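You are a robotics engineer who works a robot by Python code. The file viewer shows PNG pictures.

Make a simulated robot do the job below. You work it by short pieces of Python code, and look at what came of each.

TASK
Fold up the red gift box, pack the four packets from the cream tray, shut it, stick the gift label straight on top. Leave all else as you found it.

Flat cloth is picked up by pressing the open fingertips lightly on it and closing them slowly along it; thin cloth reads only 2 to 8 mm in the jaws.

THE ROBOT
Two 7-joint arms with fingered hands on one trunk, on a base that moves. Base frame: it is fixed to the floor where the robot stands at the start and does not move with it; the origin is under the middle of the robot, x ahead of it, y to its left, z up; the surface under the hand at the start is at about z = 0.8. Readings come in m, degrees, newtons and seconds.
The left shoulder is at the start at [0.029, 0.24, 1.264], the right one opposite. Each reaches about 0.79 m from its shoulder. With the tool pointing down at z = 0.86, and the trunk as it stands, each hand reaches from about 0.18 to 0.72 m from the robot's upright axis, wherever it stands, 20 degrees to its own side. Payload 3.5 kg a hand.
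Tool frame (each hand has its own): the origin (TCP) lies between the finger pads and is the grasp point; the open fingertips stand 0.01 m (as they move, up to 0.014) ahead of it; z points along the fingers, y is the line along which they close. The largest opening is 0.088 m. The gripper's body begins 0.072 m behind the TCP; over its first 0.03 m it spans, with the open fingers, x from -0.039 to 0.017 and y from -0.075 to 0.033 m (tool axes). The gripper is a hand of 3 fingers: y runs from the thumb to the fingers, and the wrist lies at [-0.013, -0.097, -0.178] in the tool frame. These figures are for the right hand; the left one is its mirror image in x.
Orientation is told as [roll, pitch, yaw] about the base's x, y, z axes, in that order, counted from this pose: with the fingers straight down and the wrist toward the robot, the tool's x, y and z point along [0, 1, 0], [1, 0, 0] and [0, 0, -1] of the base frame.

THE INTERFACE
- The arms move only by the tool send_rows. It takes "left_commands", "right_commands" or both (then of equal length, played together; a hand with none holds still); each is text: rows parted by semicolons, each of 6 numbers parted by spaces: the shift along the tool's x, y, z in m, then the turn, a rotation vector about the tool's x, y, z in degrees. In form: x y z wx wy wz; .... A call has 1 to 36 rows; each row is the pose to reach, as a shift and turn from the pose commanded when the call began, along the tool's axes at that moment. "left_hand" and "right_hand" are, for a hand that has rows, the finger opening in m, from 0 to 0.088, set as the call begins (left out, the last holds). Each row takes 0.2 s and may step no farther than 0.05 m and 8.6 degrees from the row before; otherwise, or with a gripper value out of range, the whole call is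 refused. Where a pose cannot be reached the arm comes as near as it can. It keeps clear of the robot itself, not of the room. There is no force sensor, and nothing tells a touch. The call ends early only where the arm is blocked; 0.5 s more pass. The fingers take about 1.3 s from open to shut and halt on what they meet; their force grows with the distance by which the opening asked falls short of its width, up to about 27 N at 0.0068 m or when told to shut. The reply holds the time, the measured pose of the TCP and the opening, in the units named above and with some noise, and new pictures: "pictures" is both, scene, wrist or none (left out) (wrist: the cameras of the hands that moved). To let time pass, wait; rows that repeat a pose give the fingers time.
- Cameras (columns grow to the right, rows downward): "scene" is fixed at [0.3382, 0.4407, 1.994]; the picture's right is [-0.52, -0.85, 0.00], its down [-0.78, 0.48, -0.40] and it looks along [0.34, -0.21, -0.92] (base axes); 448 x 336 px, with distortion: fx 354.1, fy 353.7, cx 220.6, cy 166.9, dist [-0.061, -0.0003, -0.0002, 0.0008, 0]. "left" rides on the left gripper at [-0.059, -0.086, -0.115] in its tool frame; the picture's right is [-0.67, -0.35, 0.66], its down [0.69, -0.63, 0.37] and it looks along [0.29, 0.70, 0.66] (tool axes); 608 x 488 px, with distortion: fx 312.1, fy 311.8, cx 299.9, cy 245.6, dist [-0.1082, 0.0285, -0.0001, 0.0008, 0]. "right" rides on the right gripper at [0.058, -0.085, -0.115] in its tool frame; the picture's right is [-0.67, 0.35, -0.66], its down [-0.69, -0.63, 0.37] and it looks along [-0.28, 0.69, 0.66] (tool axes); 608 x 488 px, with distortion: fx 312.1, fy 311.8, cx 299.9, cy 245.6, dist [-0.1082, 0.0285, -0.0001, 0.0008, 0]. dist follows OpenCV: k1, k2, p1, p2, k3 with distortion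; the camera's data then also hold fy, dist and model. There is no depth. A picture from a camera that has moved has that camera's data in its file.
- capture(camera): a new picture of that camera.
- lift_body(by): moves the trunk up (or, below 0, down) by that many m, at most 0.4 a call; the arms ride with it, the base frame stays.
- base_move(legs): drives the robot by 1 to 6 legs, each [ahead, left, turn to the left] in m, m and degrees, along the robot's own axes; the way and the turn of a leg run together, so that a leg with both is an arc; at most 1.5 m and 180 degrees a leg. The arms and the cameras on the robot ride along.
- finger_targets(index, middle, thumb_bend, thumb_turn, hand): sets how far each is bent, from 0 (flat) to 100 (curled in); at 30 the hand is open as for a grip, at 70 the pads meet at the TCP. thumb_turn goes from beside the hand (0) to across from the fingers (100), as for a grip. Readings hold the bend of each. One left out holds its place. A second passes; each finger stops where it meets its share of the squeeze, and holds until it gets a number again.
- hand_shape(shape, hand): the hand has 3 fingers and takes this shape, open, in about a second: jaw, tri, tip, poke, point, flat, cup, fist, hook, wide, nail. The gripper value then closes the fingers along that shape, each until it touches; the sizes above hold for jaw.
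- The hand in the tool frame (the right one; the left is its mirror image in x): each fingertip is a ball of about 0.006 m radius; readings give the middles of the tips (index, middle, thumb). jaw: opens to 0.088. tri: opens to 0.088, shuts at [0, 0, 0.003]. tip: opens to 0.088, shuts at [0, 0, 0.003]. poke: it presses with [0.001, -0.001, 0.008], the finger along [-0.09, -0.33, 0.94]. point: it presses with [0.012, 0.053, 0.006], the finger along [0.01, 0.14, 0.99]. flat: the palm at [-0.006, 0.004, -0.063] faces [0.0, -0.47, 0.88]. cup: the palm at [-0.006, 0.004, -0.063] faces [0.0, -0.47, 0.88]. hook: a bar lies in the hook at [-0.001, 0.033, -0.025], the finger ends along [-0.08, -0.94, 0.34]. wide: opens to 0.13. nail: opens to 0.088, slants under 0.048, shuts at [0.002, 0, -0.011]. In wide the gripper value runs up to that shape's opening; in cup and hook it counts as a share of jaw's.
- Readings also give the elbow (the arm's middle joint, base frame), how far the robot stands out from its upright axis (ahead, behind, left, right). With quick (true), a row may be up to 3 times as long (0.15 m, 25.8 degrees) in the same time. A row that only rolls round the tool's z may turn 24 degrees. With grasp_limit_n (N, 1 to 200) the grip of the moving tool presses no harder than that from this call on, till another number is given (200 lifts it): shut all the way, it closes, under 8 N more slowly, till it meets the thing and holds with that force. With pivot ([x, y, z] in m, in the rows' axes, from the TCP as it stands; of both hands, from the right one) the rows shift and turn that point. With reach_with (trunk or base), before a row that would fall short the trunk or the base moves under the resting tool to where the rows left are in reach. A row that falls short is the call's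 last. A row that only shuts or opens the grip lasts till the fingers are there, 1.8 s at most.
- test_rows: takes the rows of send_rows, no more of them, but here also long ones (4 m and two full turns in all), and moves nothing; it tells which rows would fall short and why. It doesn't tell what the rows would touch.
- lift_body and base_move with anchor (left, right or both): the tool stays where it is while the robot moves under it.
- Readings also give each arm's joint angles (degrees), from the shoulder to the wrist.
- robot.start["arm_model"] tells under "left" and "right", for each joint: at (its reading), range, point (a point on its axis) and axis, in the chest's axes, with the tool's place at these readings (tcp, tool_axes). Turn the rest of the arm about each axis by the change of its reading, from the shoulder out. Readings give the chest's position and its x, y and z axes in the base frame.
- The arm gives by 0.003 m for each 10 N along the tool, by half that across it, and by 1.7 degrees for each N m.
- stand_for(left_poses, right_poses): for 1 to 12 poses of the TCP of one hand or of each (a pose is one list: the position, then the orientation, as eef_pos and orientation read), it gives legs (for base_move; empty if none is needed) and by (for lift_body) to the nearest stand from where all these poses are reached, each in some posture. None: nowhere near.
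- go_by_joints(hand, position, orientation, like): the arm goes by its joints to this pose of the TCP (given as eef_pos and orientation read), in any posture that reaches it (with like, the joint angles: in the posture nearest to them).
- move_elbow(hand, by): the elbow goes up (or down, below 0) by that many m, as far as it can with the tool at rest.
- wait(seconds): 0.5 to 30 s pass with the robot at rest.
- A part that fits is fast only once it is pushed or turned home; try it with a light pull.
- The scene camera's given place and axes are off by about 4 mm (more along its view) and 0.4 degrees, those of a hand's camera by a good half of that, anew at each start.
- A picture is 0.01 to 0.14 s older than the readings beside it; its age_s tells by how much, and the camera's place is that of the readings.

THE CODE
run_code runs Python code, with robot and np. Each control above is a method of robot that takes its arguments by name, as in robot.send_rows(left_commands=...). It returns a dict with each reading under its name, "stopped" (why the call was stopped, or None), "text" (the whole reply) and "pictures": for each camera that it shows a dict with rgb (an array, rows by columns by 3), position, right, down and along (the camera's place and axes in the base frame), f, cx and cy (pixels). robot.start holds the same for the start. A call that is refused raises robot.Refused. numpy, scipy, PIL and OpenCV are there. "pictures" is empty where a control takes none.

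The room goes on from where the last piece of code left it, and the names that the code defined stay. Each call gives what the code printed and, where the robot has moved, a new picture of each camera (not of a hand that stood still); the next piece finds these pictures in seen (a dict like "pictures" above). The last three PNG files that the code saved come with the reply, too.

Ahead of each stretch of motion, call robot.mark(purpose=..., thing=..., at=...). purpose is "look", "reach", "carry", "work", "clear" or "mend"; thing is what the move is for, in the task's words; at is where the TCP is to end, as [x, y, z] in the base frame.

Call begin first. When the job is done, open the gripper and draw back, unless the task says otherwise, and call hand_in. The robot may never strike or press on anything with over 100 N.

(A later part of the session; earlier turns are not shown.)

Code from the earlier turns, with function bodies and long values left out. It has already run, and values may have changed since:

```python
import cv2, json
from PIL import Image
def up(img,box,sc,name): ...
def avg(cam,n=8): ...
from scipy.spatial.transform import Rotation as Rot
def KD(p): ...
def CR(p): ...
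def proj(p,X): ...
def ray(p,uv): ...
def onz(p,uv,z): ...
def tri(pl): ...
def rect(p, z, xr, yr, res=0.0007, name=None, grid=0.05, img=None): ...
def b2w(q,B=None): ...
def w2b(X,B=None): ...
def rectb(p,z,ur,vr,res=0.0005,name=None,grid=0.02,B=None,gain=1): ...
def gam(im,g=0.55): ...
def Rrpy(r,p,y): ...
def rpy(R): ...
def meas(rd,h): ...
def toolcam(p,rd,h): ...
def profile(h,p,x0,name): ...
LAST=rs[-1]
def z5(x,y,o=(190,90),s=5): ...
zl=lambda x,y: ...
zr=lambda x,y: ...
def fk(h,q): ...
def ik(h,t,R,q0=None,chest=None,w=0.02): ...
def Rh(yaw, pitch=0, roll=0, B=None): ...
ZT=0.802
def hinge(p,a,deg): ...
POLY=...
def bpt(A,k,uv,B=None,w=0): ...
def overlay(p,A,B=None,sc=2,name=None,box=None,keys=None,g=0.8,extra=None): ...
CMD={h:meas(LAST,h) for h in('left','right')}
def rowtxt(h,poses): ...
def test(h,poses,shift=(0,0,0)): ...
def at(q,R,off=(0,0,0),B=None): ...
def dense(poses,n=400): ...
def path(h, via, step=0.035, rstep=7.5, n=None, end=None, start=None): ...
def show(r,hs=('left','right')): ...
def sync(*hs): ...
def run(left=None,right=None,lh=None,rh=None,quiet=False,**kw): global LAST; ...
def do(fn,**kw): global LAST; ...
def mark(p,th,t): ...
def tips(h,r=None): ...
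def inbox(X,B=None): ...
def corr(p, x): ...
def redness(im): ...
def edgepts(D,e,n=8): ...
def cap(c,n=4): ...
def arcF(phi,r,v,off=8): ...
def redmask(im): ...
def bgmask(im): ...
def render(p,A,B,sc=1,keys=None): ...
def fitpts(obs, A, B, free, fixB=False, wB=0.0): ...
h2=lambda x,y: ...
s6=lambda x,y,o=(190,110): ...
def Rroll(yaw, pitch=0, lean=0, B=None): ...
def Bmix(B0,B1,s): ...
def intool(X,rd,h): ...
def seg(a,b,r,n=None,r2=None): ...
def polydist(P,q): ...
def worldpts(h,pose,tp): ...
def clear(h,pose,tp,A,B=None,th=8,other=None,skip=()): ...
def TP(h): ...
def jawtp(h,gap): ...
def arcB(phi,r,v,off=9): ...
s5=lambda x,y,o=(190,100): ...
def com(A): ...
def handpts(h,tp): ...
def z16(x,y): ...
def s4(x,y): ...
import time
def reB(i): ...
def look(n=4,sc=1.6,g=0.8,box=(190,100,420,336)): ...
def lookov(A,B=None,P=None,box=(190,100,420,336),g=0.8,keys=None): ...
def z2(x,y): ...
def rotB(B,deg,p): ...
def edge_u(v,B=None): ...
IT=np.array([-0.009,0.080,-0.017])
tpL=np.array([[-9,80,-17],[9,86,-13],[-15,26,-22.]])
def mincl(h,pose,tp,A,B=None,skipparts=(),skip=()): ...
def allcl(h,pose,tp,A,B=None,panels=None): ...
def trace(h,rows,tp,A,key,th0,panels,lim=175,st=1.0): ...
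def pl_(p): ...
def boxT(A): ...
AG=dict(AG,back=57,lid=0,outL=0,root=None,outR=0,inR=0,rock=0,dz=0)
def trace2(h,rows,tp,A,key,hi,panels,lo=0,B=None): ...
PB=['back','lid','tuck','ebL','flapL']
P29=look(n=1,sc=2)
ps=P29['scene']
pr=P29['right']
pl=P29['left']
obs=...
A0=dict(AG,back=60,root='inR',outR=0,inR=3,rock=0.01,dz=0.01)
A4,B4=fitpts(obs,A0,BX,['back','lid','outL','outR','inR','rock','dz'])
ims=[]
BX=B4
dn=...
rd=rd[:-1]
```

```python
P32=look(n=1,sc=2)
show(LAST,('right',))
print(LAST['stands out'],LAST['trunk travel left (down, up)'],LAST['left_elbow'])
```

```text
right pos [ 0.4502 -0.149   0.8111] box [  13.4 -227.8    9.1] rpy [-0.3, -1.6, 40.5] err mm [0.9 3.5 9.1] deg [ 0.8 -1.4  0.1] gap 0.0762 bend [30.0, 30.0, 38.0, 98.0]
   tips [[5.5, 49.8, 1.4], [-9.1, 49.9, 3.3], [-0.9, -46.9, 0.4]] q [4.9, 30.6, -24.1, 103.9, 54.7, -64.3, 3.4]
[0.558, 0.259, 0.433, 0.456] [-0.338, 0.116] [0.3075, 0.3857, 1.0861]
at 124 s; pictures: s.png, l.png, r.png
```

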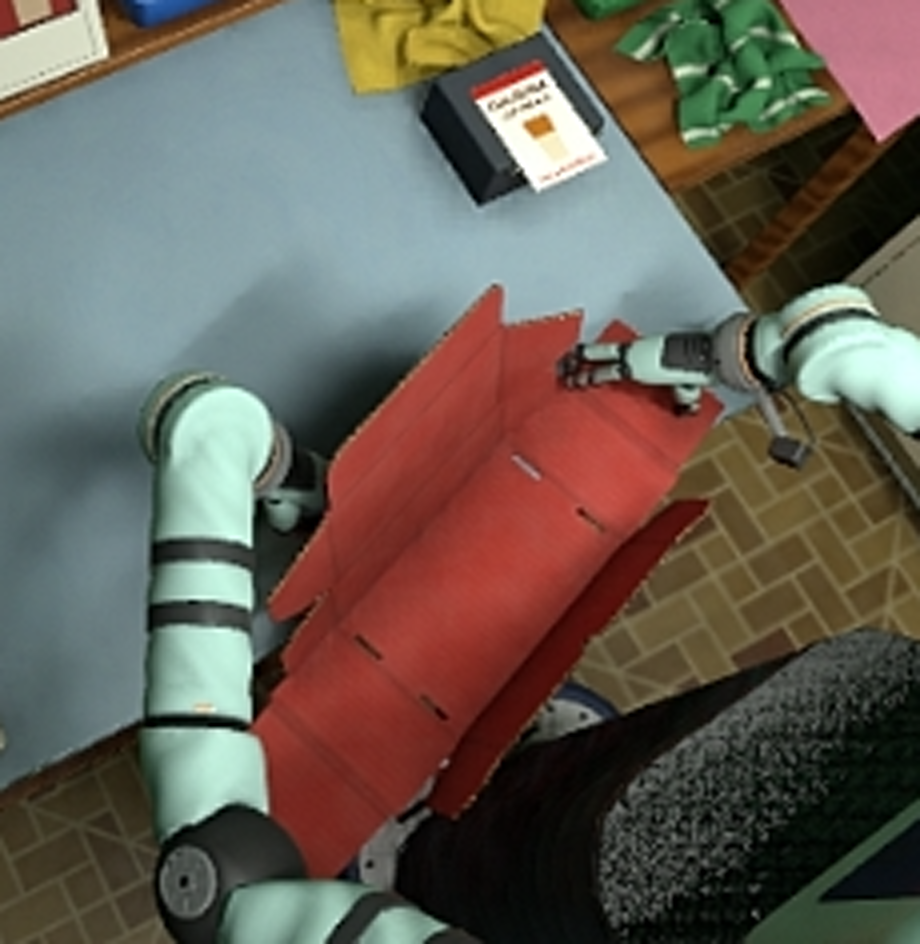

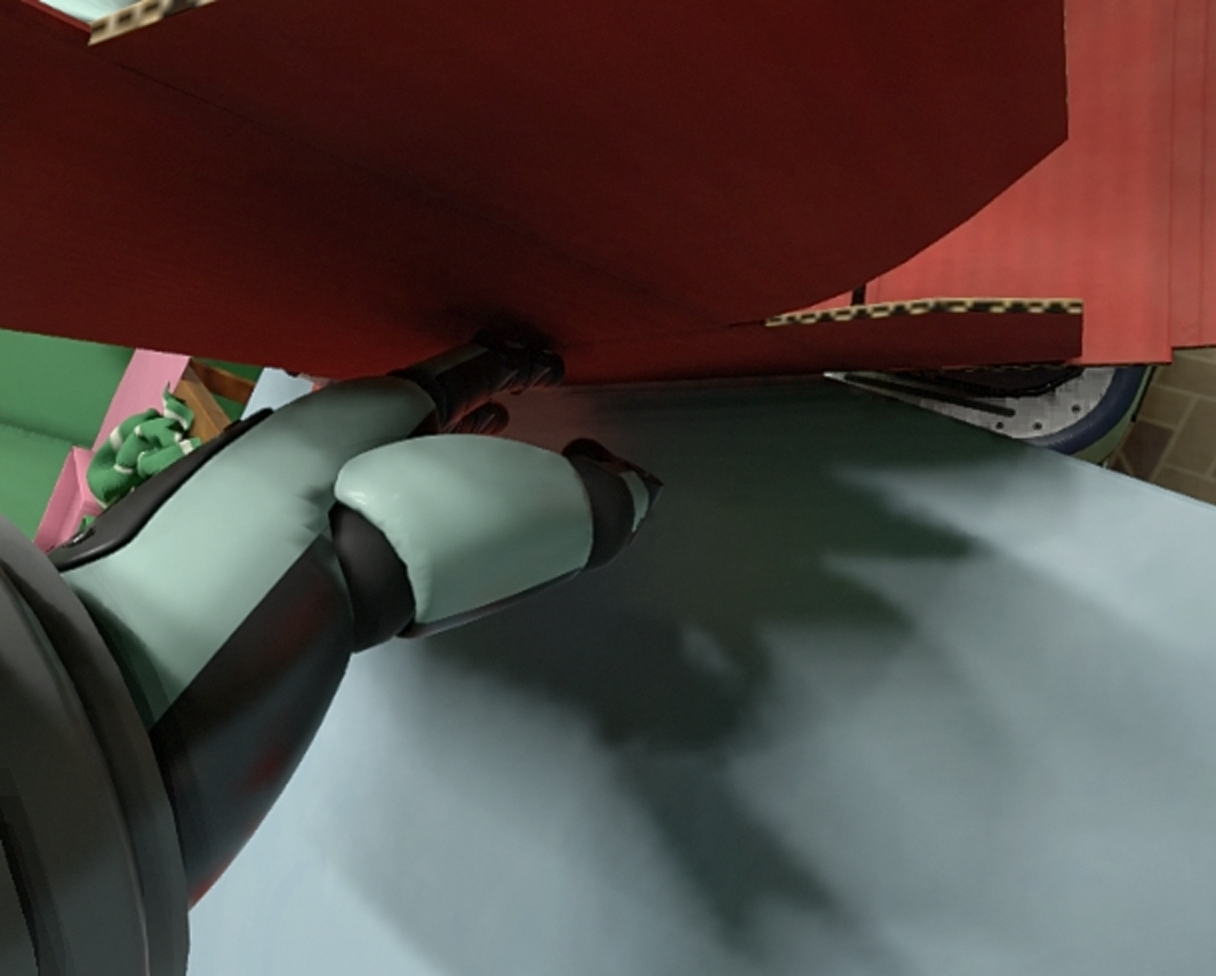

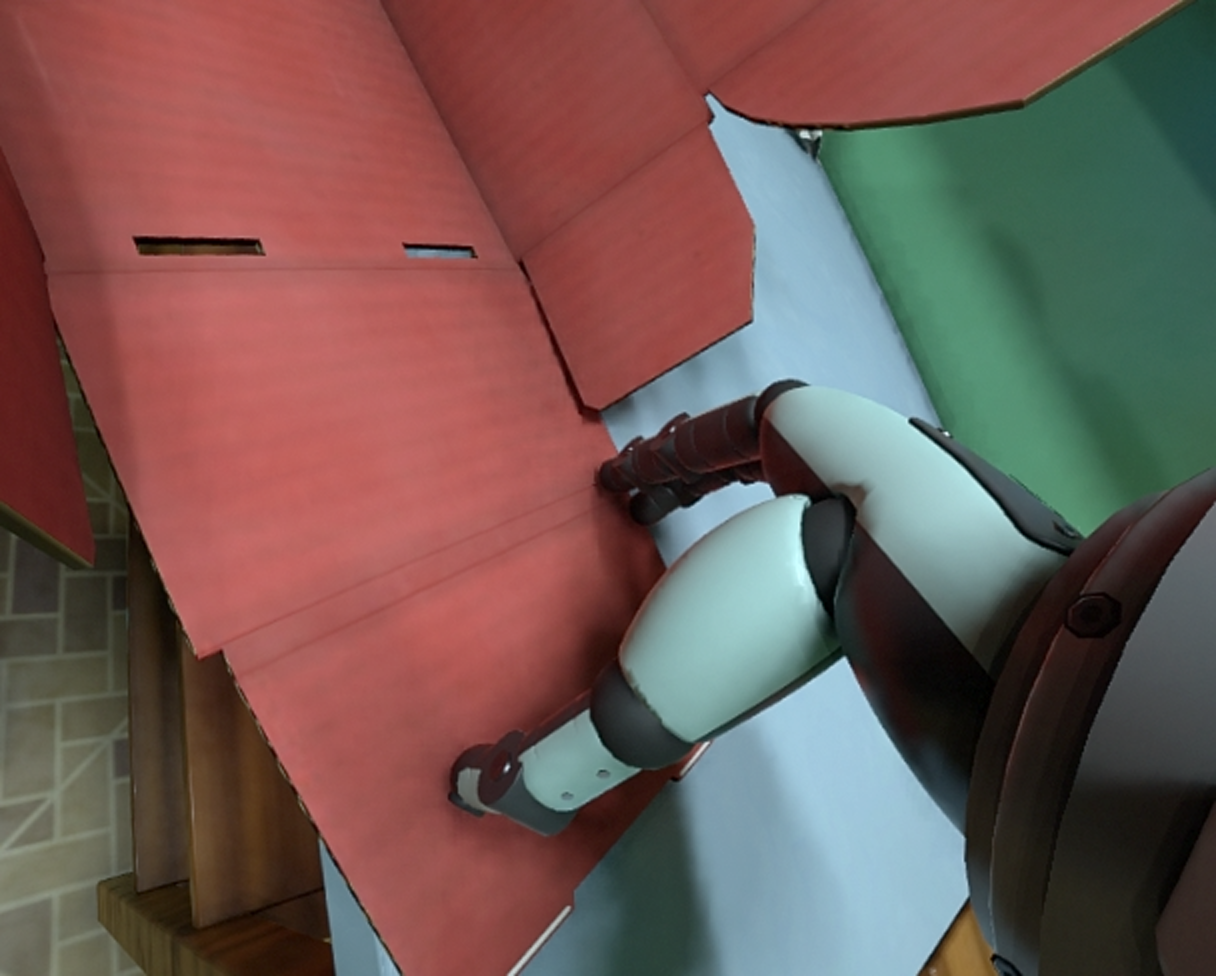

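```python
ps=P32['scene'];pr=P32['right'];pl=P32['left']
obs=[(pr,z2(200,657),'outR',(-68,-192)),(pr,z2(572,907),'inR',(-22,-278)),
(pr,z2(135,245),'base',(-49,-107)),(pr,z2(262,247),'base',(-21.5,-107)),(pr,z2(404,250),'base',(21.5,-107)),(pr,z2(475,252),'base',(49,-107)),
(pl,z2(1171,362),'outL',(68,192)),
(ps,s4(356,637),'base',(49,107)),(ps,s4(447,718),'base',(-49,107)),(ps,s4(617,320),'inR',(60.5,-275)),(ps,s4(724,405),'inR',(-60.5,-275)),
(pr,z2(709,95),'lid',(146,-102)),(ps,s4(502,324),'lid',(274,-102)),(ps,s4(328,512),'lid',(274,102))]
A0=dict(AG,back=78,root='inR',outR=0,inR=0)
A5,B5=fitpts(obs,A0,rotB(BX,12,np.array([0.49,-0.12])),['back','lid','outL','outR','inR'])
print('corners',[inbox(x,B5) for x in bpt(A5,'base',POLY['base'],B5)])
print([(v,round(edge_u(v,B5))) for v in(-275,-230,-112,0,112,192,275)])
print([inbox(x,B5) for x in tips('left')],[inbox(x,B5) for x in tips('right')])
print('tuck end at 150',bpt(dict(AG,back=150),'tuck',[(347,77),(347,-77),(340,91)],B5))
lookov(A5,B5,P32)
```

```text
c [0.3867 0.0587] yaw 14.69 {'back': 68.5, 'lid': 11.5, 'outL': 2.7, 'outR': -0.6, 'inR': 0.5} res [2.  2.1 1.1 1.6 1.3 1.6 3.  3.1 0.8 3.3 1.7 1.8 1.7 1.5]
corners [array([ -67.5, -112.5,    0.7]), array([  67.5, -112.5,    0.7]), array([ 67.5, 112.5,   0.2]), array([-67.5, 112.5,   0.2])]
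[(-275, -70), (-230, -53), (-112, -11), (0, 30), (112, 71), (192, 100), (275, 130)]
[array([92.1, 36. , 79.8]), array([107. ,  19.8,  68.4]), array([126.9,  79.4,  87.8])] [array([  51.2, -190.3,    9.1]), array([  57.7, -203.4,    7.2]), array([ -33.1, -238.2,    7.4])]
tuck end at 150 [[ 0.1984  0.0889  0.9417]
 [ 0.2374 -0.0601  0.9417]
 [ 0.2007  0.1039  0.9383]]
at 124 s; pictures: s.png, l.png, r.png
```

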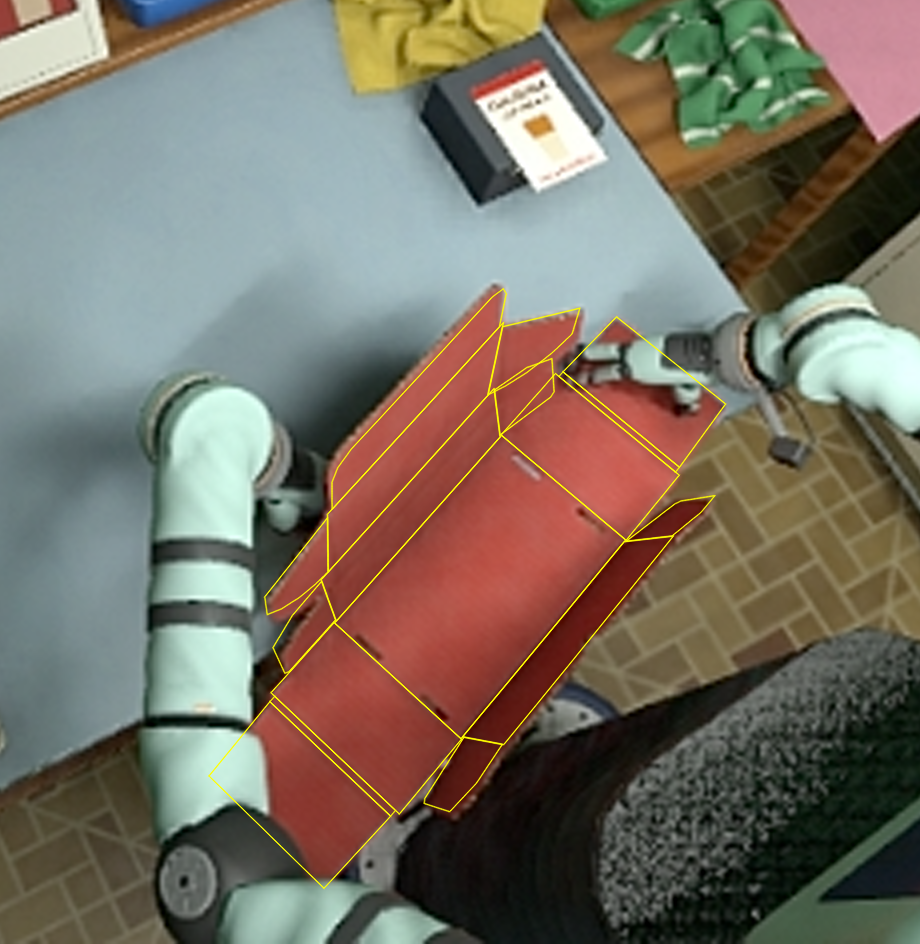

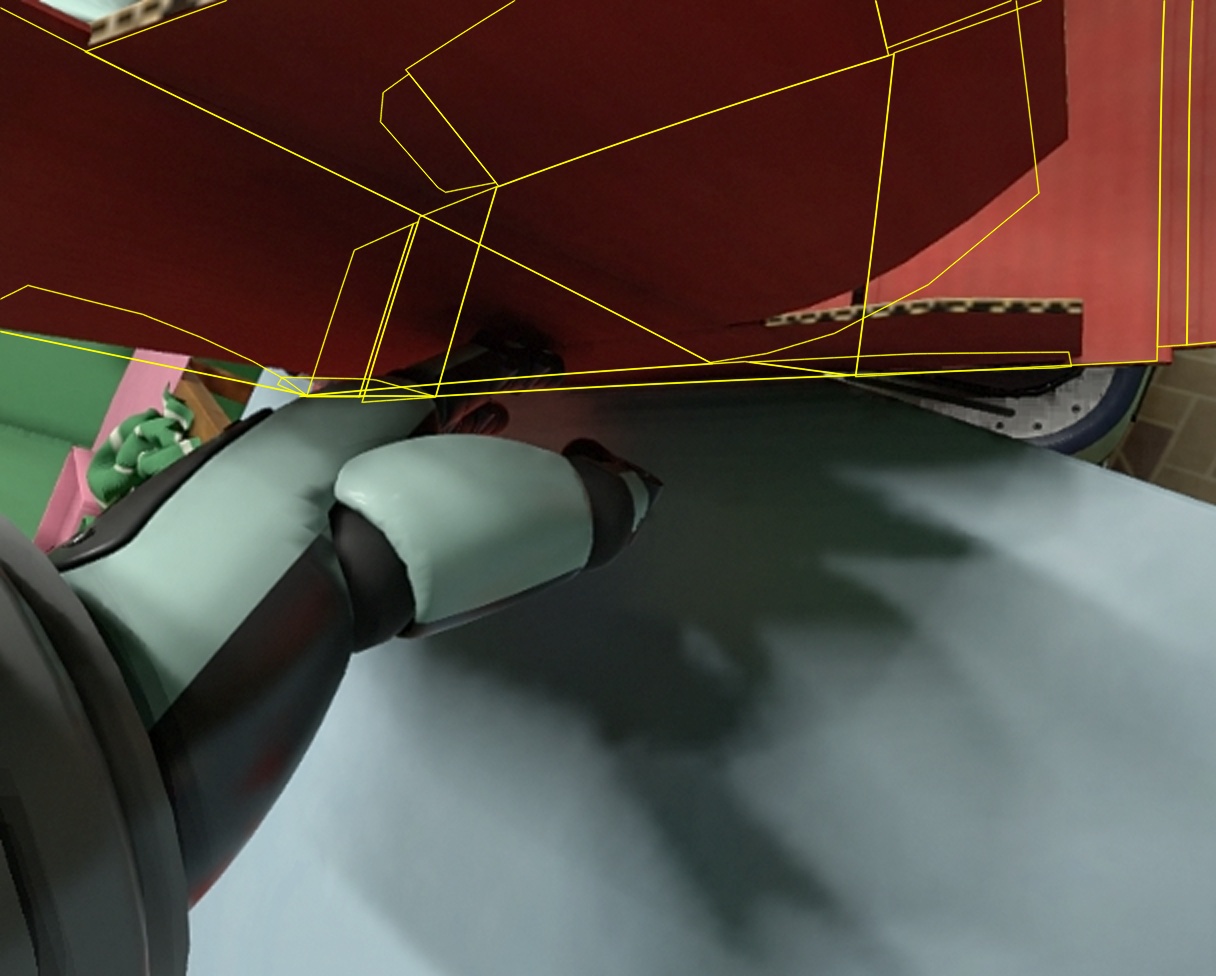

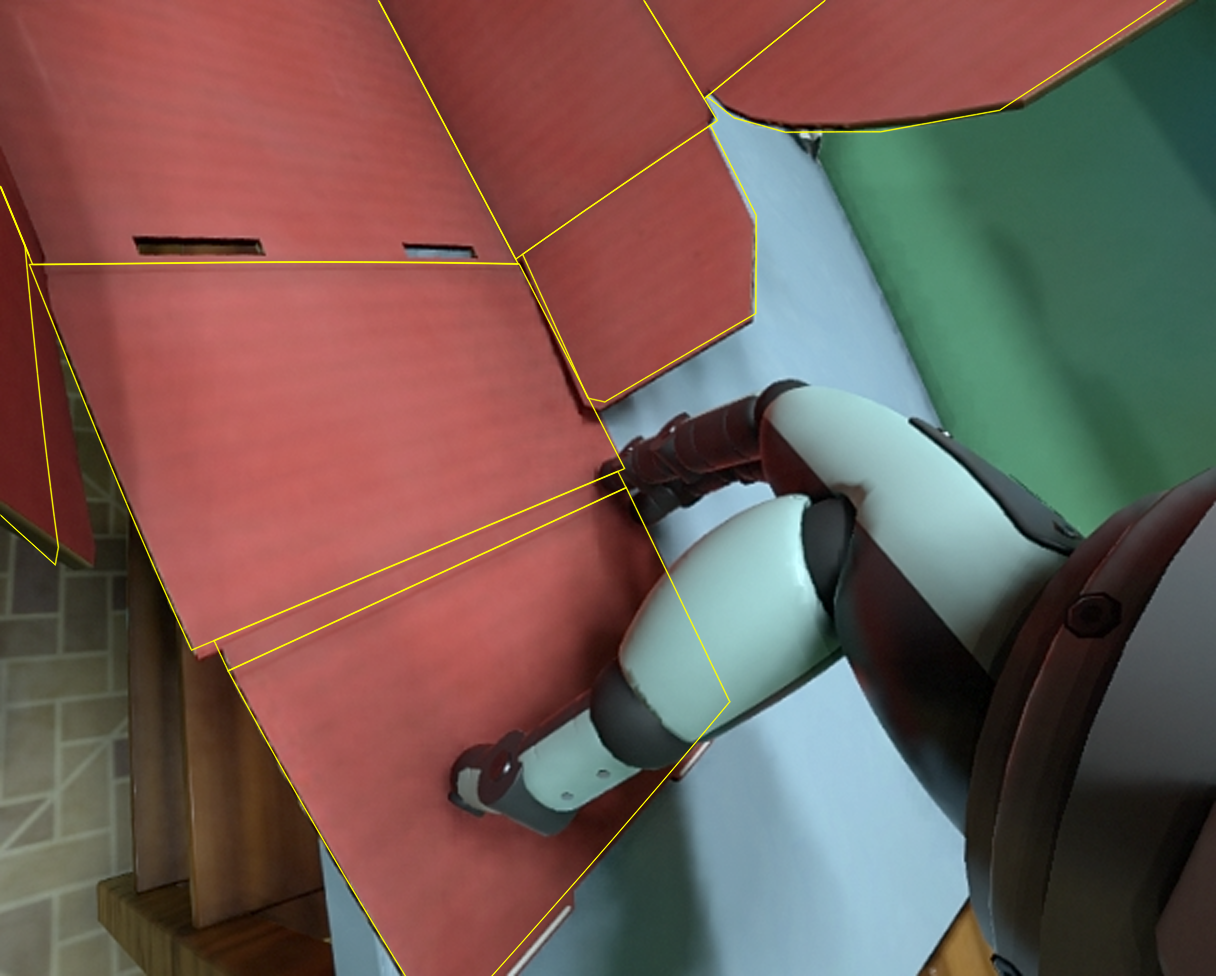

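```python
BX=B5;AG=dict(AG,back=76,lid=0)
def armcl(h,pose,q,A,B=None,panels=('lid','tuck','flapL','flapR','back')):
    qq,rs,pts=ik(h,pose[0],pose[1],q)
    el=pts[3];W=pose[0]+pose[1]@np.array([0.013 if h=='left' else -0.013,-0.097,-0.178])
    X=el+np.linspace(0,1,25)[:,None]*(W-el);T=boxT(A);Xb=w2b(X,B)-[0,0,ZT];b=(1e9,)
    for pn in panels:
        Ti=np.linalg.inv(T[pn]);l=(Xb@Ti[:3,:3].T+Ti[:3,3])*1000;d=polydist(POLY[pn],l);i=d.argmin()
        if d[i]<b[0]: b=(round(float(d[i])),pn,tuple(int(x) for x in l[i].round()))
    return qq,rs,el,b
q=np.array(LAST['left_joint angles'])
print('now',armcl('left',CMD['left'],q,AG)[1:],LAST['left_elbow'])
for yaw,pitch in((-127,9),(-127,-8),(-115,-8),(-115,-20)):
    print(yaw,pitch)
    qq=q
    for th,r_,v in((76,80,-20),(76,80,-55),(76,80,-85),(95,78,-85),(115,76,-85),(135,74,-85),(150,72,-85)):
        p=at(arcB(th,r_,v,9),Rh(yaw,pitch),IT)
        qq,rs,el,b=armcl('left',p,qq,dict(AG,back=th))
        c=allcl('left',p,tpL,dict(AG,back=th),panels=PB)
        print('  ',th,v,round(rs,1),el.round(2),b,{k:c[k][0] for k in c})
```

```text
now (np.float64(0.00021317958661073937), array([0.3063, 0.3841, 1.0868]), (83, 'tuck', (353, 152, -59))) [0.3075, 0.3857, 1.0861]
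-127 9
   76 -20 0.0 [0.32 0.35 1.09] (46, 'tuck', (349, 122, -36)) {'index': 0.3, 'middle': 12.3, 'thumb': 20.0, 'palm': 11.7, 'wrist': 17.5, 'cam': 17.1}
   76 -55 0.0 [0.33 0.32 1.09] (24, 'tuck', (349, 105, -21)) {'index': 0.3, 'middle': 12.3, 'thumb': 20.0, 'palm': 11.7, 'wrist': 17.5, 'cam': 2.5}
   76 -85 0.0 [0.34 0.29 1.1 ] (9, 'tuck', (349, 93, -5)) {'index': 0.3, 'middle': 12.3, 'thumb': 20.0, 'palm': 11.7, 'wrist': 17.5, 'cam': 2.5}
   95 -85 0.0 [0.33 0.31 1.09] (63, 'tuck', (337, 128, -56)) {'index': -0.1, 'middle': 10.6, 'thumb': 26.5, 'palm': 32.5, 'wrist': 61.5, 'cam': 47.8}
   115 -85 0.0 [0.32 0.32 1.07] (119, 'flapL', (320, 194, -92)) {'index': -0.5, 'middle': 7.6, 'thumb': 28.8, 'palm': 50.1, 'wrist': 98.9, 'cam': 87.9}
   135 -85 0.0 [0.31 0.32 1.06] (157, 'flapL', (279, 210, -150)) {'index': -0.8, 'middle': 3.6, 'thumb': 27.4, 'palm': 61.1, 'wrist': 118.8, 'cam': 115.6}
   150 -85 0.0 [0.3  0.32 1.05] (188, 'flapL', (236, 211, -187)) {'index': -1.0, 'middle': 0.3, 'thumb': 24.0, 'palm': 64.1, 'wrist': 122.7, 'cam': 126.1}
-127 -8
   76 -20 0.0 [0.32 0.33 1.07] (69, 'flapL', (312, 184, -19)) {'index': 0.3, 'middle': 11.2, 'thumb': 26.9, 'palm': 25.3, 'wrist': 45.4, 'cam': 33.9}
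   76 -55 0.0 [0.33 0.3  1.08] (53, 'tuck', (315, 144, -30)) {'index': 0.3, 'middle': 11.2, 'thumb': 26.9, 'palm': 25.3, 'wrist': 45.4, 'cam': 33.9}
   76 -85 0.0 [0.34 0.27 1.09] (28, 'tuck', (319, 120, -20)) {'index': 0.3, 'middle': 11.2, 'thumb': 26.9, 'palm': 25.3, 'wrist': 45.4, 'cam': 33.9}
   95 -85 0.0 [0.32 0.3  1.07] (71, 'flapL', (311, 169, -38)) {'index': -0.1, 'middle': 10.0, 'thumb': 25.8, 'palm': 40.4, 'wrist': 78.1, 'cam': 62.9}
   115 -85 0.0 [0.3  0.31 1.06] (96, 'flapL', (296, 204, -77)) {'index': -0.5, 'middle': 7.7, 'thumb': 21.4, 'palm': 51.0, 'wrist': 100.0, 'cam': 84.2}
   135 -85 0.0 [0.29 0.31 1.04] (134, 'flapL', (265, 219, -126)) {'index': -0.8, 'middle': 4.3, 'thumb': 14.1, 'palm': 54.9, 'wrist': 104.4, 'cam': 93.5}
   150 -85 0.0 [0.28 0.31 1.04] (164, 'flapL', (213, 202, -164)) {'index': -1.0, 'middle': 1.5, 'thumb': 7.4, 'palm': 53.1, 'wrist': 96.5, 'cam': 91.8}
-115 -8
   76 -20 0.0 [0.28 0.37 1.05] (60, 'flapL', (299, 194, -20)) {'index': 0.3, 'middle': 14.2, 'thumb': 13.5, 'palm': 13.4, 'wrist': 22.5, 'cam': -3.9}
   76 -55 0.0 [0.29 0.34 1.05] (51, 'flapL', (299, 168, -13)) {'index': 0.3, 'middle': 14.2, 'thumb': 13.5, 'palm': 13.4, 'wrist': 22.5, 'cam': -3.9}
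   76 -85 0.0 [0.3  0.32 1.06] (40, 'tuck', (301, 124, -32)) {'index': 0.3, 'middle': 14.2, 'thumb': 13.5, 'palm': 13.4, 'wrist': 22.5, 'cam': -3.9}
   95 -85 0.0 [0.29 0.33 1.05] (57, 'flapL', (295, 188, -26)) {'index': -0.1, 'middle': 13.1, 'thumb': 12.2, 'palm': 28.2, 'wrist': 53.2, 'cam': 24.2}
   115 -85 0.0 [0.27 0.34 1.04] (84, 'flapL', (277, 203, -74)) {'index': -0.5, 'middle': 10.5, 'thumb': 9.0, 'palm': 39.9, 'wrist': 76.9, 'cam': 49.0}
   135 -85 0.0 [0.26 0.34 1.02] (121, 'flapL', (249, 215, -116)) {'index': -0.8, 'middle': 6.5, 'thumb': 4.5, 'palm': 46.2, 'wrist': 86.7, 'cam': 66.0}
   150 -85 0.0 [0.25 0.34 1.02] (148, 'flapL', (210, 206, -147)) {'index': -1.0, 'middle': 3.0, 'thumb': 0.5, 'palm': 47.0, 'wrist': 83.8, 'cam': 72.4}
-115 -20
   76 -20 0.0 [0.28 0.35 1.04] (50, 'flapL', (266, 212, -24)) {'index': 0.3, 'middle': 13.7, 'thumb': 16.0, 'palm': 20.2, 'wrist': 36.2, 'cam': 13.6}
   76 -55 0.0 [0.29 0.33 1.05] (30, 'flapL', (269, 185, -15)) {'index': 0.3, 'middle': 13.7, 'thumb': 16.0, 'palm': 20.2, 'wrist': 36.2, 'cam': 11.4}
   76 -85 0.0 [0.3  0.3  1.05] (23, 'flapL', (272, 163, -6)) {'index': 0.3, 'middle': 13.7, 'thumb': 16.0, 'palm': 20.2, 'wrist': 36.2, 'cam': 11.4}
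   95 -85 0.0 [0.28 0.32 1.04] (36, 'flapL', (267, 192, -23)) {'index': -0.1, 'middle': 13.0, 'thumb': 10.0, 'palm': 30.0, 'wrist': 57.2, 'cam': 26.3}
   115 -85 0.0 [0.26 0.33 1.02] (67, 'flapL', (260, 215, -52)) {'index': -0.5, 'middle': 10.9, 'thumb': 2.2, 'palm': 36.3, 'wrist': 68.8, 'cam': 36.9}
   135 -85 0.0 [0.24 0.33 1.01] (102, 'flapL', (235, 218, -93)) {'index': -0.8, 'middle': 7.4, 'thumb': -6.0, 'palm': 37.7, 'wrist': 67.7, 'cam': 41.3}
   150 -85 0.0 [0.23 0.33 1.01] (125, 'flapL', (192, 202, -123)) {'index': -1.0, 'middle': 4.2, 'thumb': -9.1, 'palm': 35.4, 'wrist': 58.1, 'cam': 40.0}
at 124 s; pictures: none, as the robot has not moved
```

```python
IT=np.array([-0.011,0.076,-0.011])
slide=[at(arcB(75,79,-10,9),Rh(-128,-1),IT),at(arcB(76,79,-48,9),Rh(-129,-9),IT)]
mark('work','back wall of the red gift box',slide[-1][0])
r=do('finger_targets',index=9,middle=9,hand='left');print(TP('left'),r['left_bend'])
rs=path('left',slide,step=0.018)
tR,RR=CMD['right']
rr=[(tR+[0,0,-0.0003*i],RR@Rot.from_rotvec([-1.1*i,0,0],degrees=True).as_matrix()) for i in(1,2,3)]
print(rpy(rr[-1][1]),rpy(RR))
if rpy(rr[-1][1])[1]>0: rr=[(tR+[0,0,-0.0003*i],RR@Rot.from_rotvec([1.1*i,0,0],degrees=True).as_matrix()) for i in(1,2,3)]
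print(rpy(rr[-1][1]))
r=run(left=rs,right=rr,pictures='none')
print([inbox(x,BX) for x in tips('left')],[inbox(x,BX) for x in tips('right')],r['left_elbow'])
P33=lookov(AG,BX,P={c:cap(c,1) for c in('scene','left','right')})
```

```text
[[ -7.7  72.2 -11.6]
 [  8.7  79.5  -7. ]
 [-15.2  26.3 -22.1]] [10.0, 9.0, 100.0, 60.0]
[ 0.     -3.3    40.3536] [ 0.      0.     40.3536]
[ 0.     -3.3    40.3536]
{"left joints allow a turn about the tool's z of": [20.0, -160.0], "right joints allow a turn about the tool's z of": [60.0, -300.0]}
left pos [0.5305 0.1007 0.8519] box [149.7   4.2  49.9] rpy [-0.3, -8.8, -114.3] err mm [-0.8  2.  -0.6] deg [ 0.3  0.2 -0. ] gap 0.0353 bend [5.0, 9.0, 100.0, 59.0]
   tips [[-11.3, 74.4, -14.4], [8.7, 79.5, -7.0], [-15.2, 26.3, -22.1]] q [49.3, 16.6, -35.7, 46.0, 117.8, -100.5, -65.7]
right pos [ 0.4515 -0.1494  0.8122] box [   9.9 -217.7   10.2] rpy [-0.4, -2.2, 40.2] err mm [ 2.2  3.1 11.1] deg [-1.   0.6 -0.2] gap 0.0756 bend [30.0, 32.0, 38.0, 96.0]
   tips [[5.5, 49.8, 1.4], [-9.2, 48.1, 3.4], [3.3, -47.7, -0.1]] q [4.6, 30.6, -23.9, 103.9, 54.4, -63.3, 3.0]
[array([ 96.1, -44.2,  75.6]), array([107.8, -61.5,  68.9]), array([123.8,  -3.9,  75.8])] [array([  52.5, -191.3,   10.7]), array([  57.3, -205.3,    8.7]), array([ -34.6, -235.2,    8.4])] [0.3331, 0.299, 1.0856]
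at 127 s; pictures: scene, left, s.png, l.png, r.png
```

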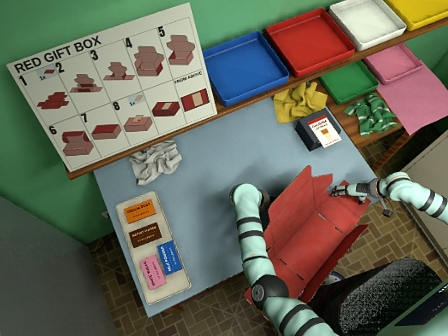

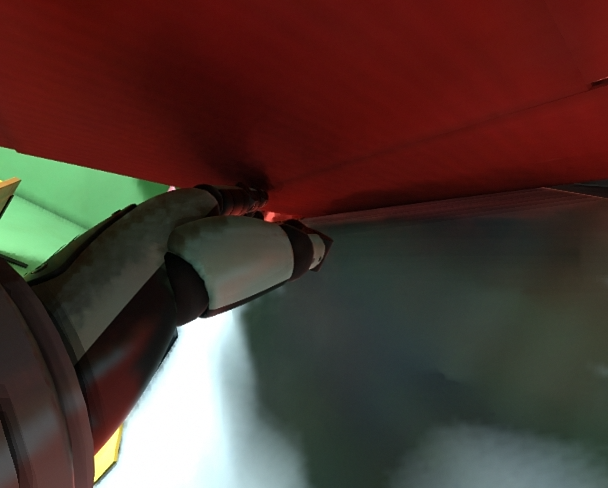

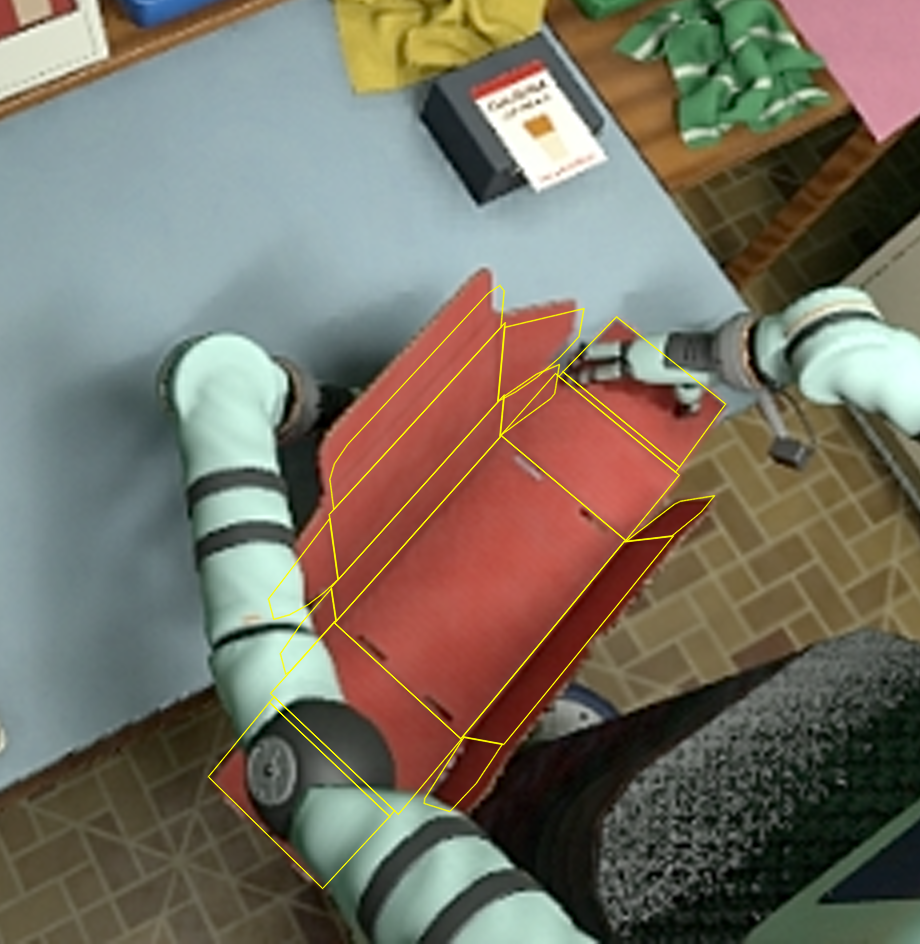

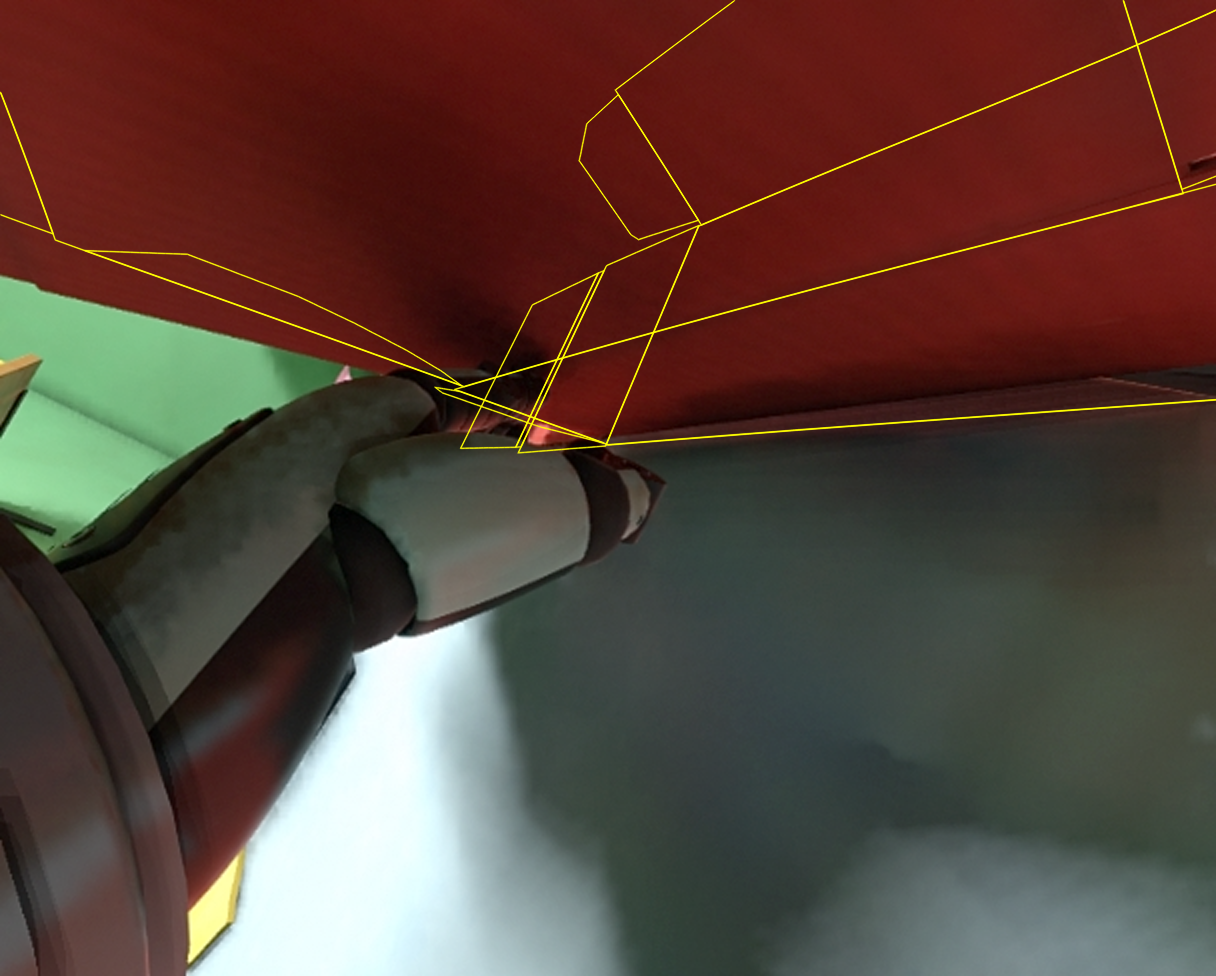

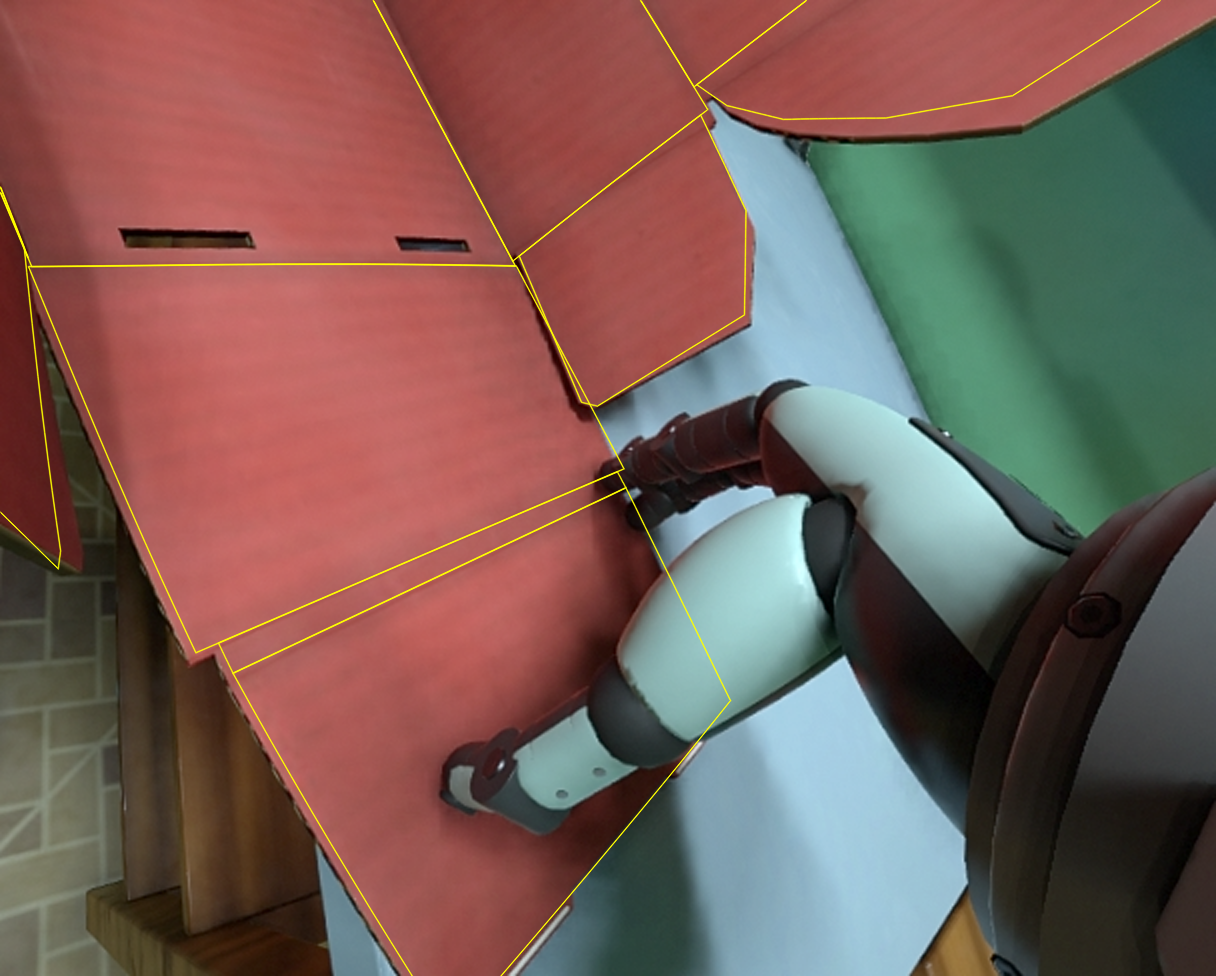

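```python
IT=np.array([-0.009,0.074,-0.012])
arc=[at(arcB(f,r_,v,9),Rh(y,p),IT) for f,r_,v,y,p in((88,75,-70,-129,-6),(102,74,-84,-128,0),(117,73,-88,-127,6),(133,72,-88,-125,10),(148,70,-88,-123,13))]
r1=path('left',arc[:3],step=0.011)
tR,RR=CMD['right']
rr=[(tR,Rrpy(0,-2.2,rpy(RR)[2]))]
r=run(left=r1,right=rr,pictures='none')
print([inbox(x,BX) for x in tips('left')],[inbox(x,BX) for x in tips('right')],r['left_elbow'])
P34=lookov(dict(AG,back=114),BX,P={c:cap(c,1) for c in('scene','left','right')})
```

```text
{"left joints allow a turn about the tool's z of": [80.0, -120.0], "right joints allow a turn about the tool's z of": [60.0, -250.0]}
left pos [0.4872 0.0527 0.8649] box [ 95.7 -31.2  62.9] rpy [0.1, 5.8, -112.5] err mm [ 0.4  2.6 -0.8] deg [-0.2 -0.  -0.2] gap 0.0418 bend [0.0, 9.0, 100.0, 58.0]
   tips [[-2.8, 81.3, -21.6], [8.7, 79.5, -7.0], [-16.0, 25.5, -22.2]] q [46.1, 18.5, -46.5, 72.3, 100.9, -93.7, -40.6]
right pos [ 0.4506 -0.1499  0.8109] box [   8.9 -217.9    8.9] rpy [-0.3, -1.7, 39.7] err mm [1.3 2.6 9.8] deg [-0.6  0.2 -0.7] gap 0.0764 bend [30.0, 30.0, 38.0, 97.0]
   tips [[5.5, 49.8, 1.4], [-10.0, 50.6, 3.8], [0.0, -46.6, -0.2]] q [4.7, 30.5, -23.9, 103.8, 54.4, -63.8, 3.8]
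[array([ 43.2, -95.7,  76.2]), array([  54.4, -100.1,   61.8]), array([ 66.2, -43.5,  82.4])] [array([  51.7, -191.9,    8.9]), array([  59.1, -205.6,    6.7]), array([ -33.3, -237.6,    7.7])] [0.3182, 0.3131, 1.0699]
at 131 s; pictures: scene, left, s.png, l.png, r.png
```

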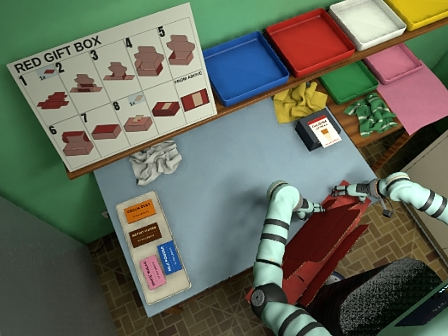

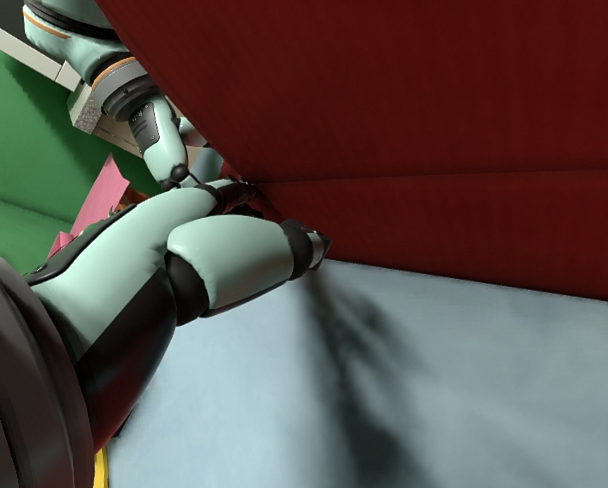

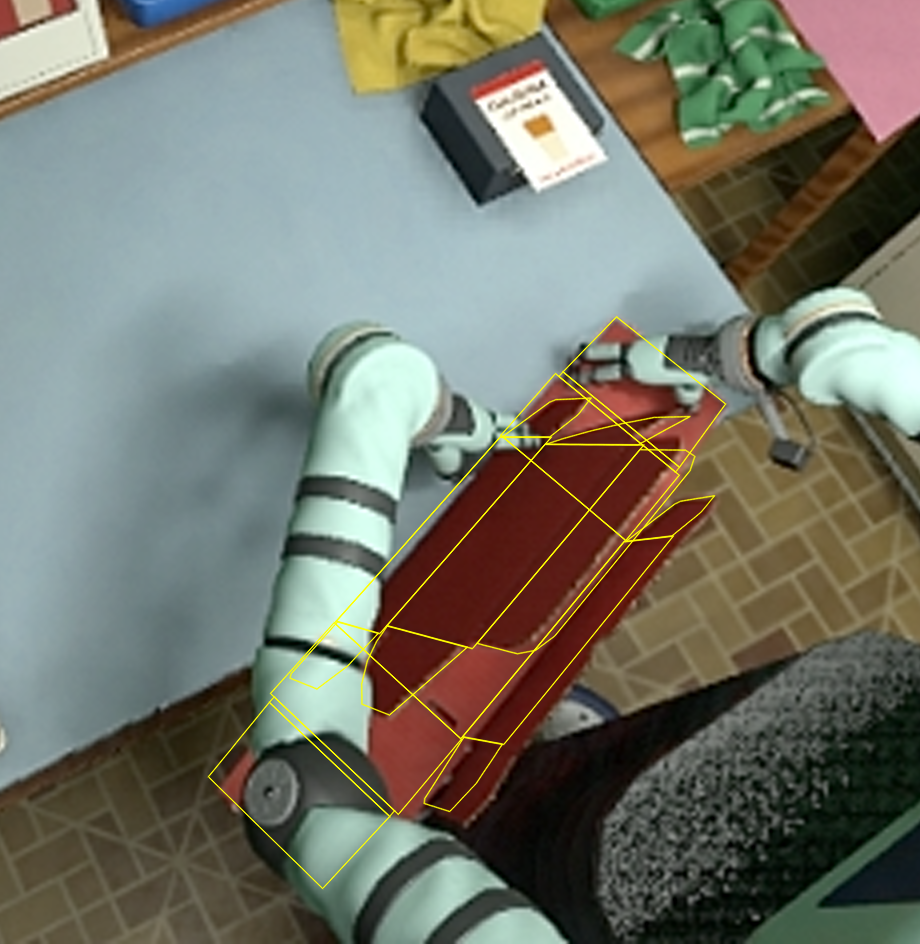

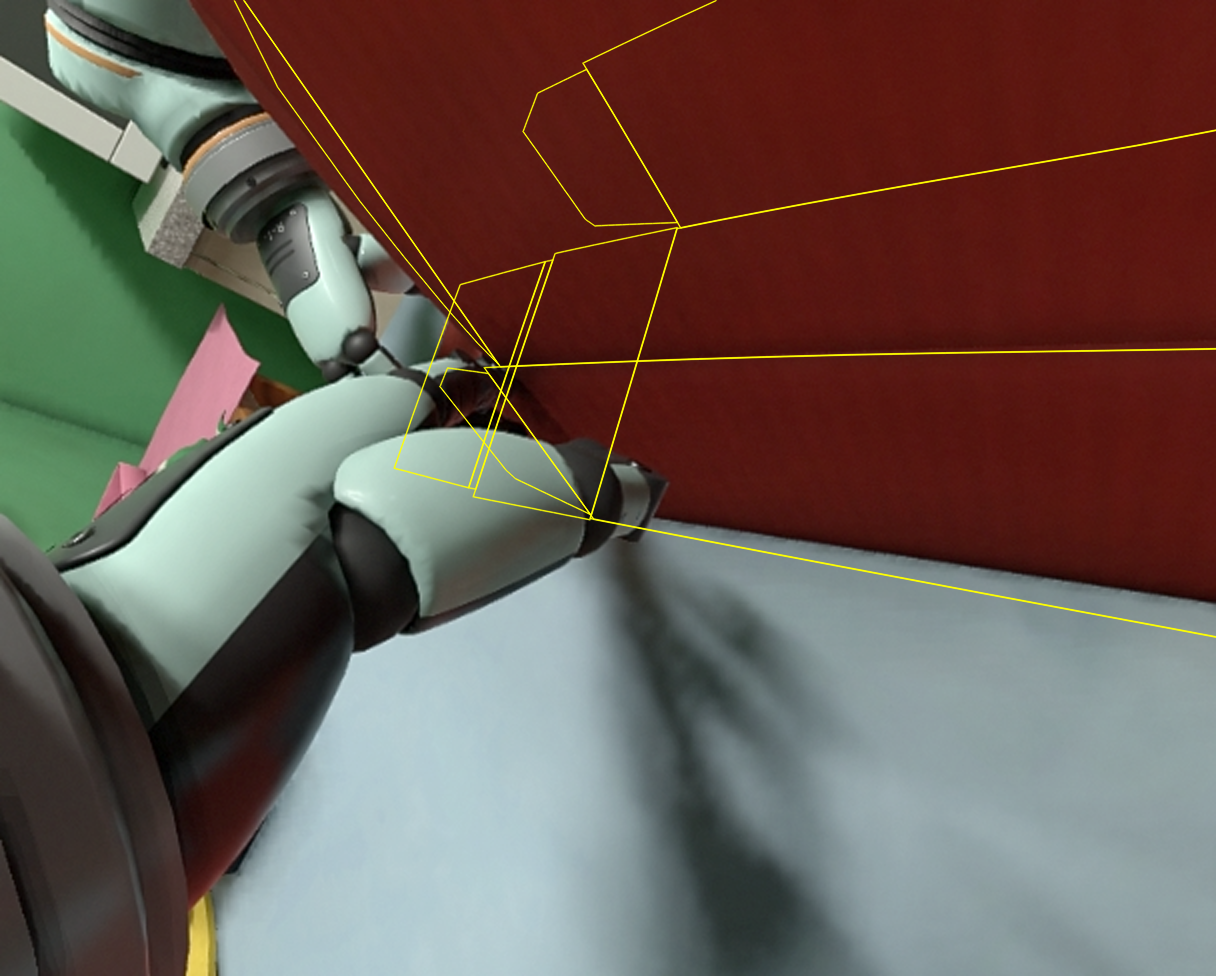

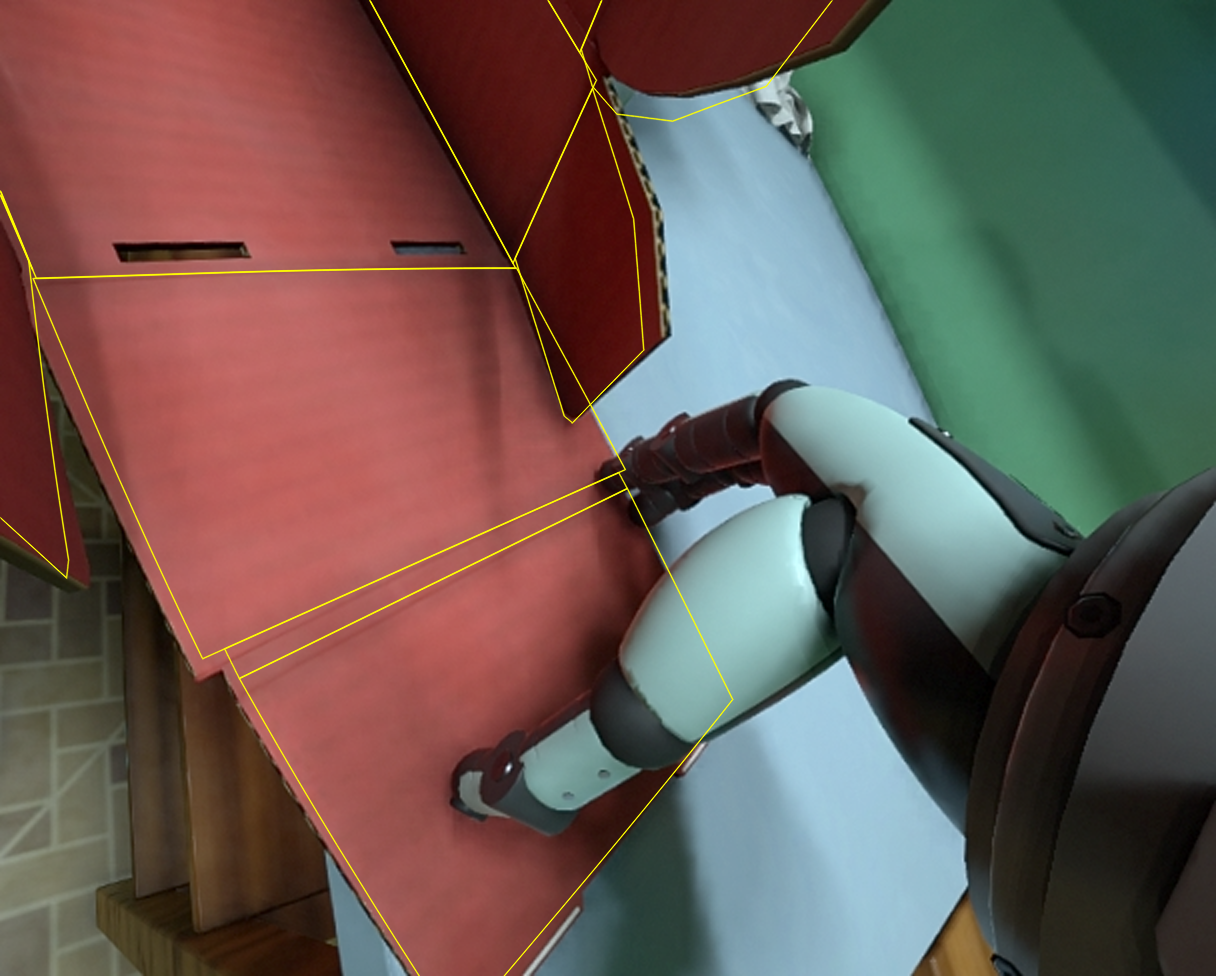

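```python
BX=rotB(BX,1.3,np.array([0.455,-0.14]))
MD=np.array([0.0087,0.0795,-0.007])
print(inbox(CMD['left'][0]+CMD['left'][1]@MD,BX))
arc=[at(arcB(f,r_,v,8),Rh(y,p),MD) for f,r_,v,y,p in((122,64,-92,-126,9),(138,64,-86,-122,12),(149,63,-84,-120,14))]
r1=path('left',arc[:2],step=0.011)
r=run(left=r1,pictures='none')
print([inbox(x,BX) for x in tips('left')],[inbox(x,BX) for x in tips('right')],r['left_elbow'])
P35=lookov(dict(AG,back=138),BX,P={c:cap(c,1) for c in('scene','left','right')},box=(218,130,448,336))
```

```text
[  56.  -103.5   62.4]
{"left joints allow a turn about the tool's z of": [210.0, -120.0]}
left pos [0.4422 0.0607 0.8604] box [ 58.6 -13.   58.4] rpy [0.3, 12.0, -105.6] err mm [-1.5  0.8  1.1] deg [-0.1 -0.3  0.3] gap 0.0419 bend [0.0, 9.0, 100.0, 58.0]
   tips [[-2.3, 82.0, -21.7], [10.8, 79.3, -7.1], [-14.6, 27.2, -22.1]] q [41.3, 23.3, -51.5, 88.6, 91.1, -92.1, -22.8]
[array([ 12.2, -83.9,  62.6]), array([ 26.4, -86. ,  48.9]), array([ 29.8, -31.9,  74.3])] [array([  51.9, -192.8,    9.9]), array([  58.3, -205.5,    8.2]), array([ -35.6, -238.2,    8.1])] [0.299, 0.3404, 1.0571]
at 135 s; pictures: scene, left, s.png, l.png, r.png
```

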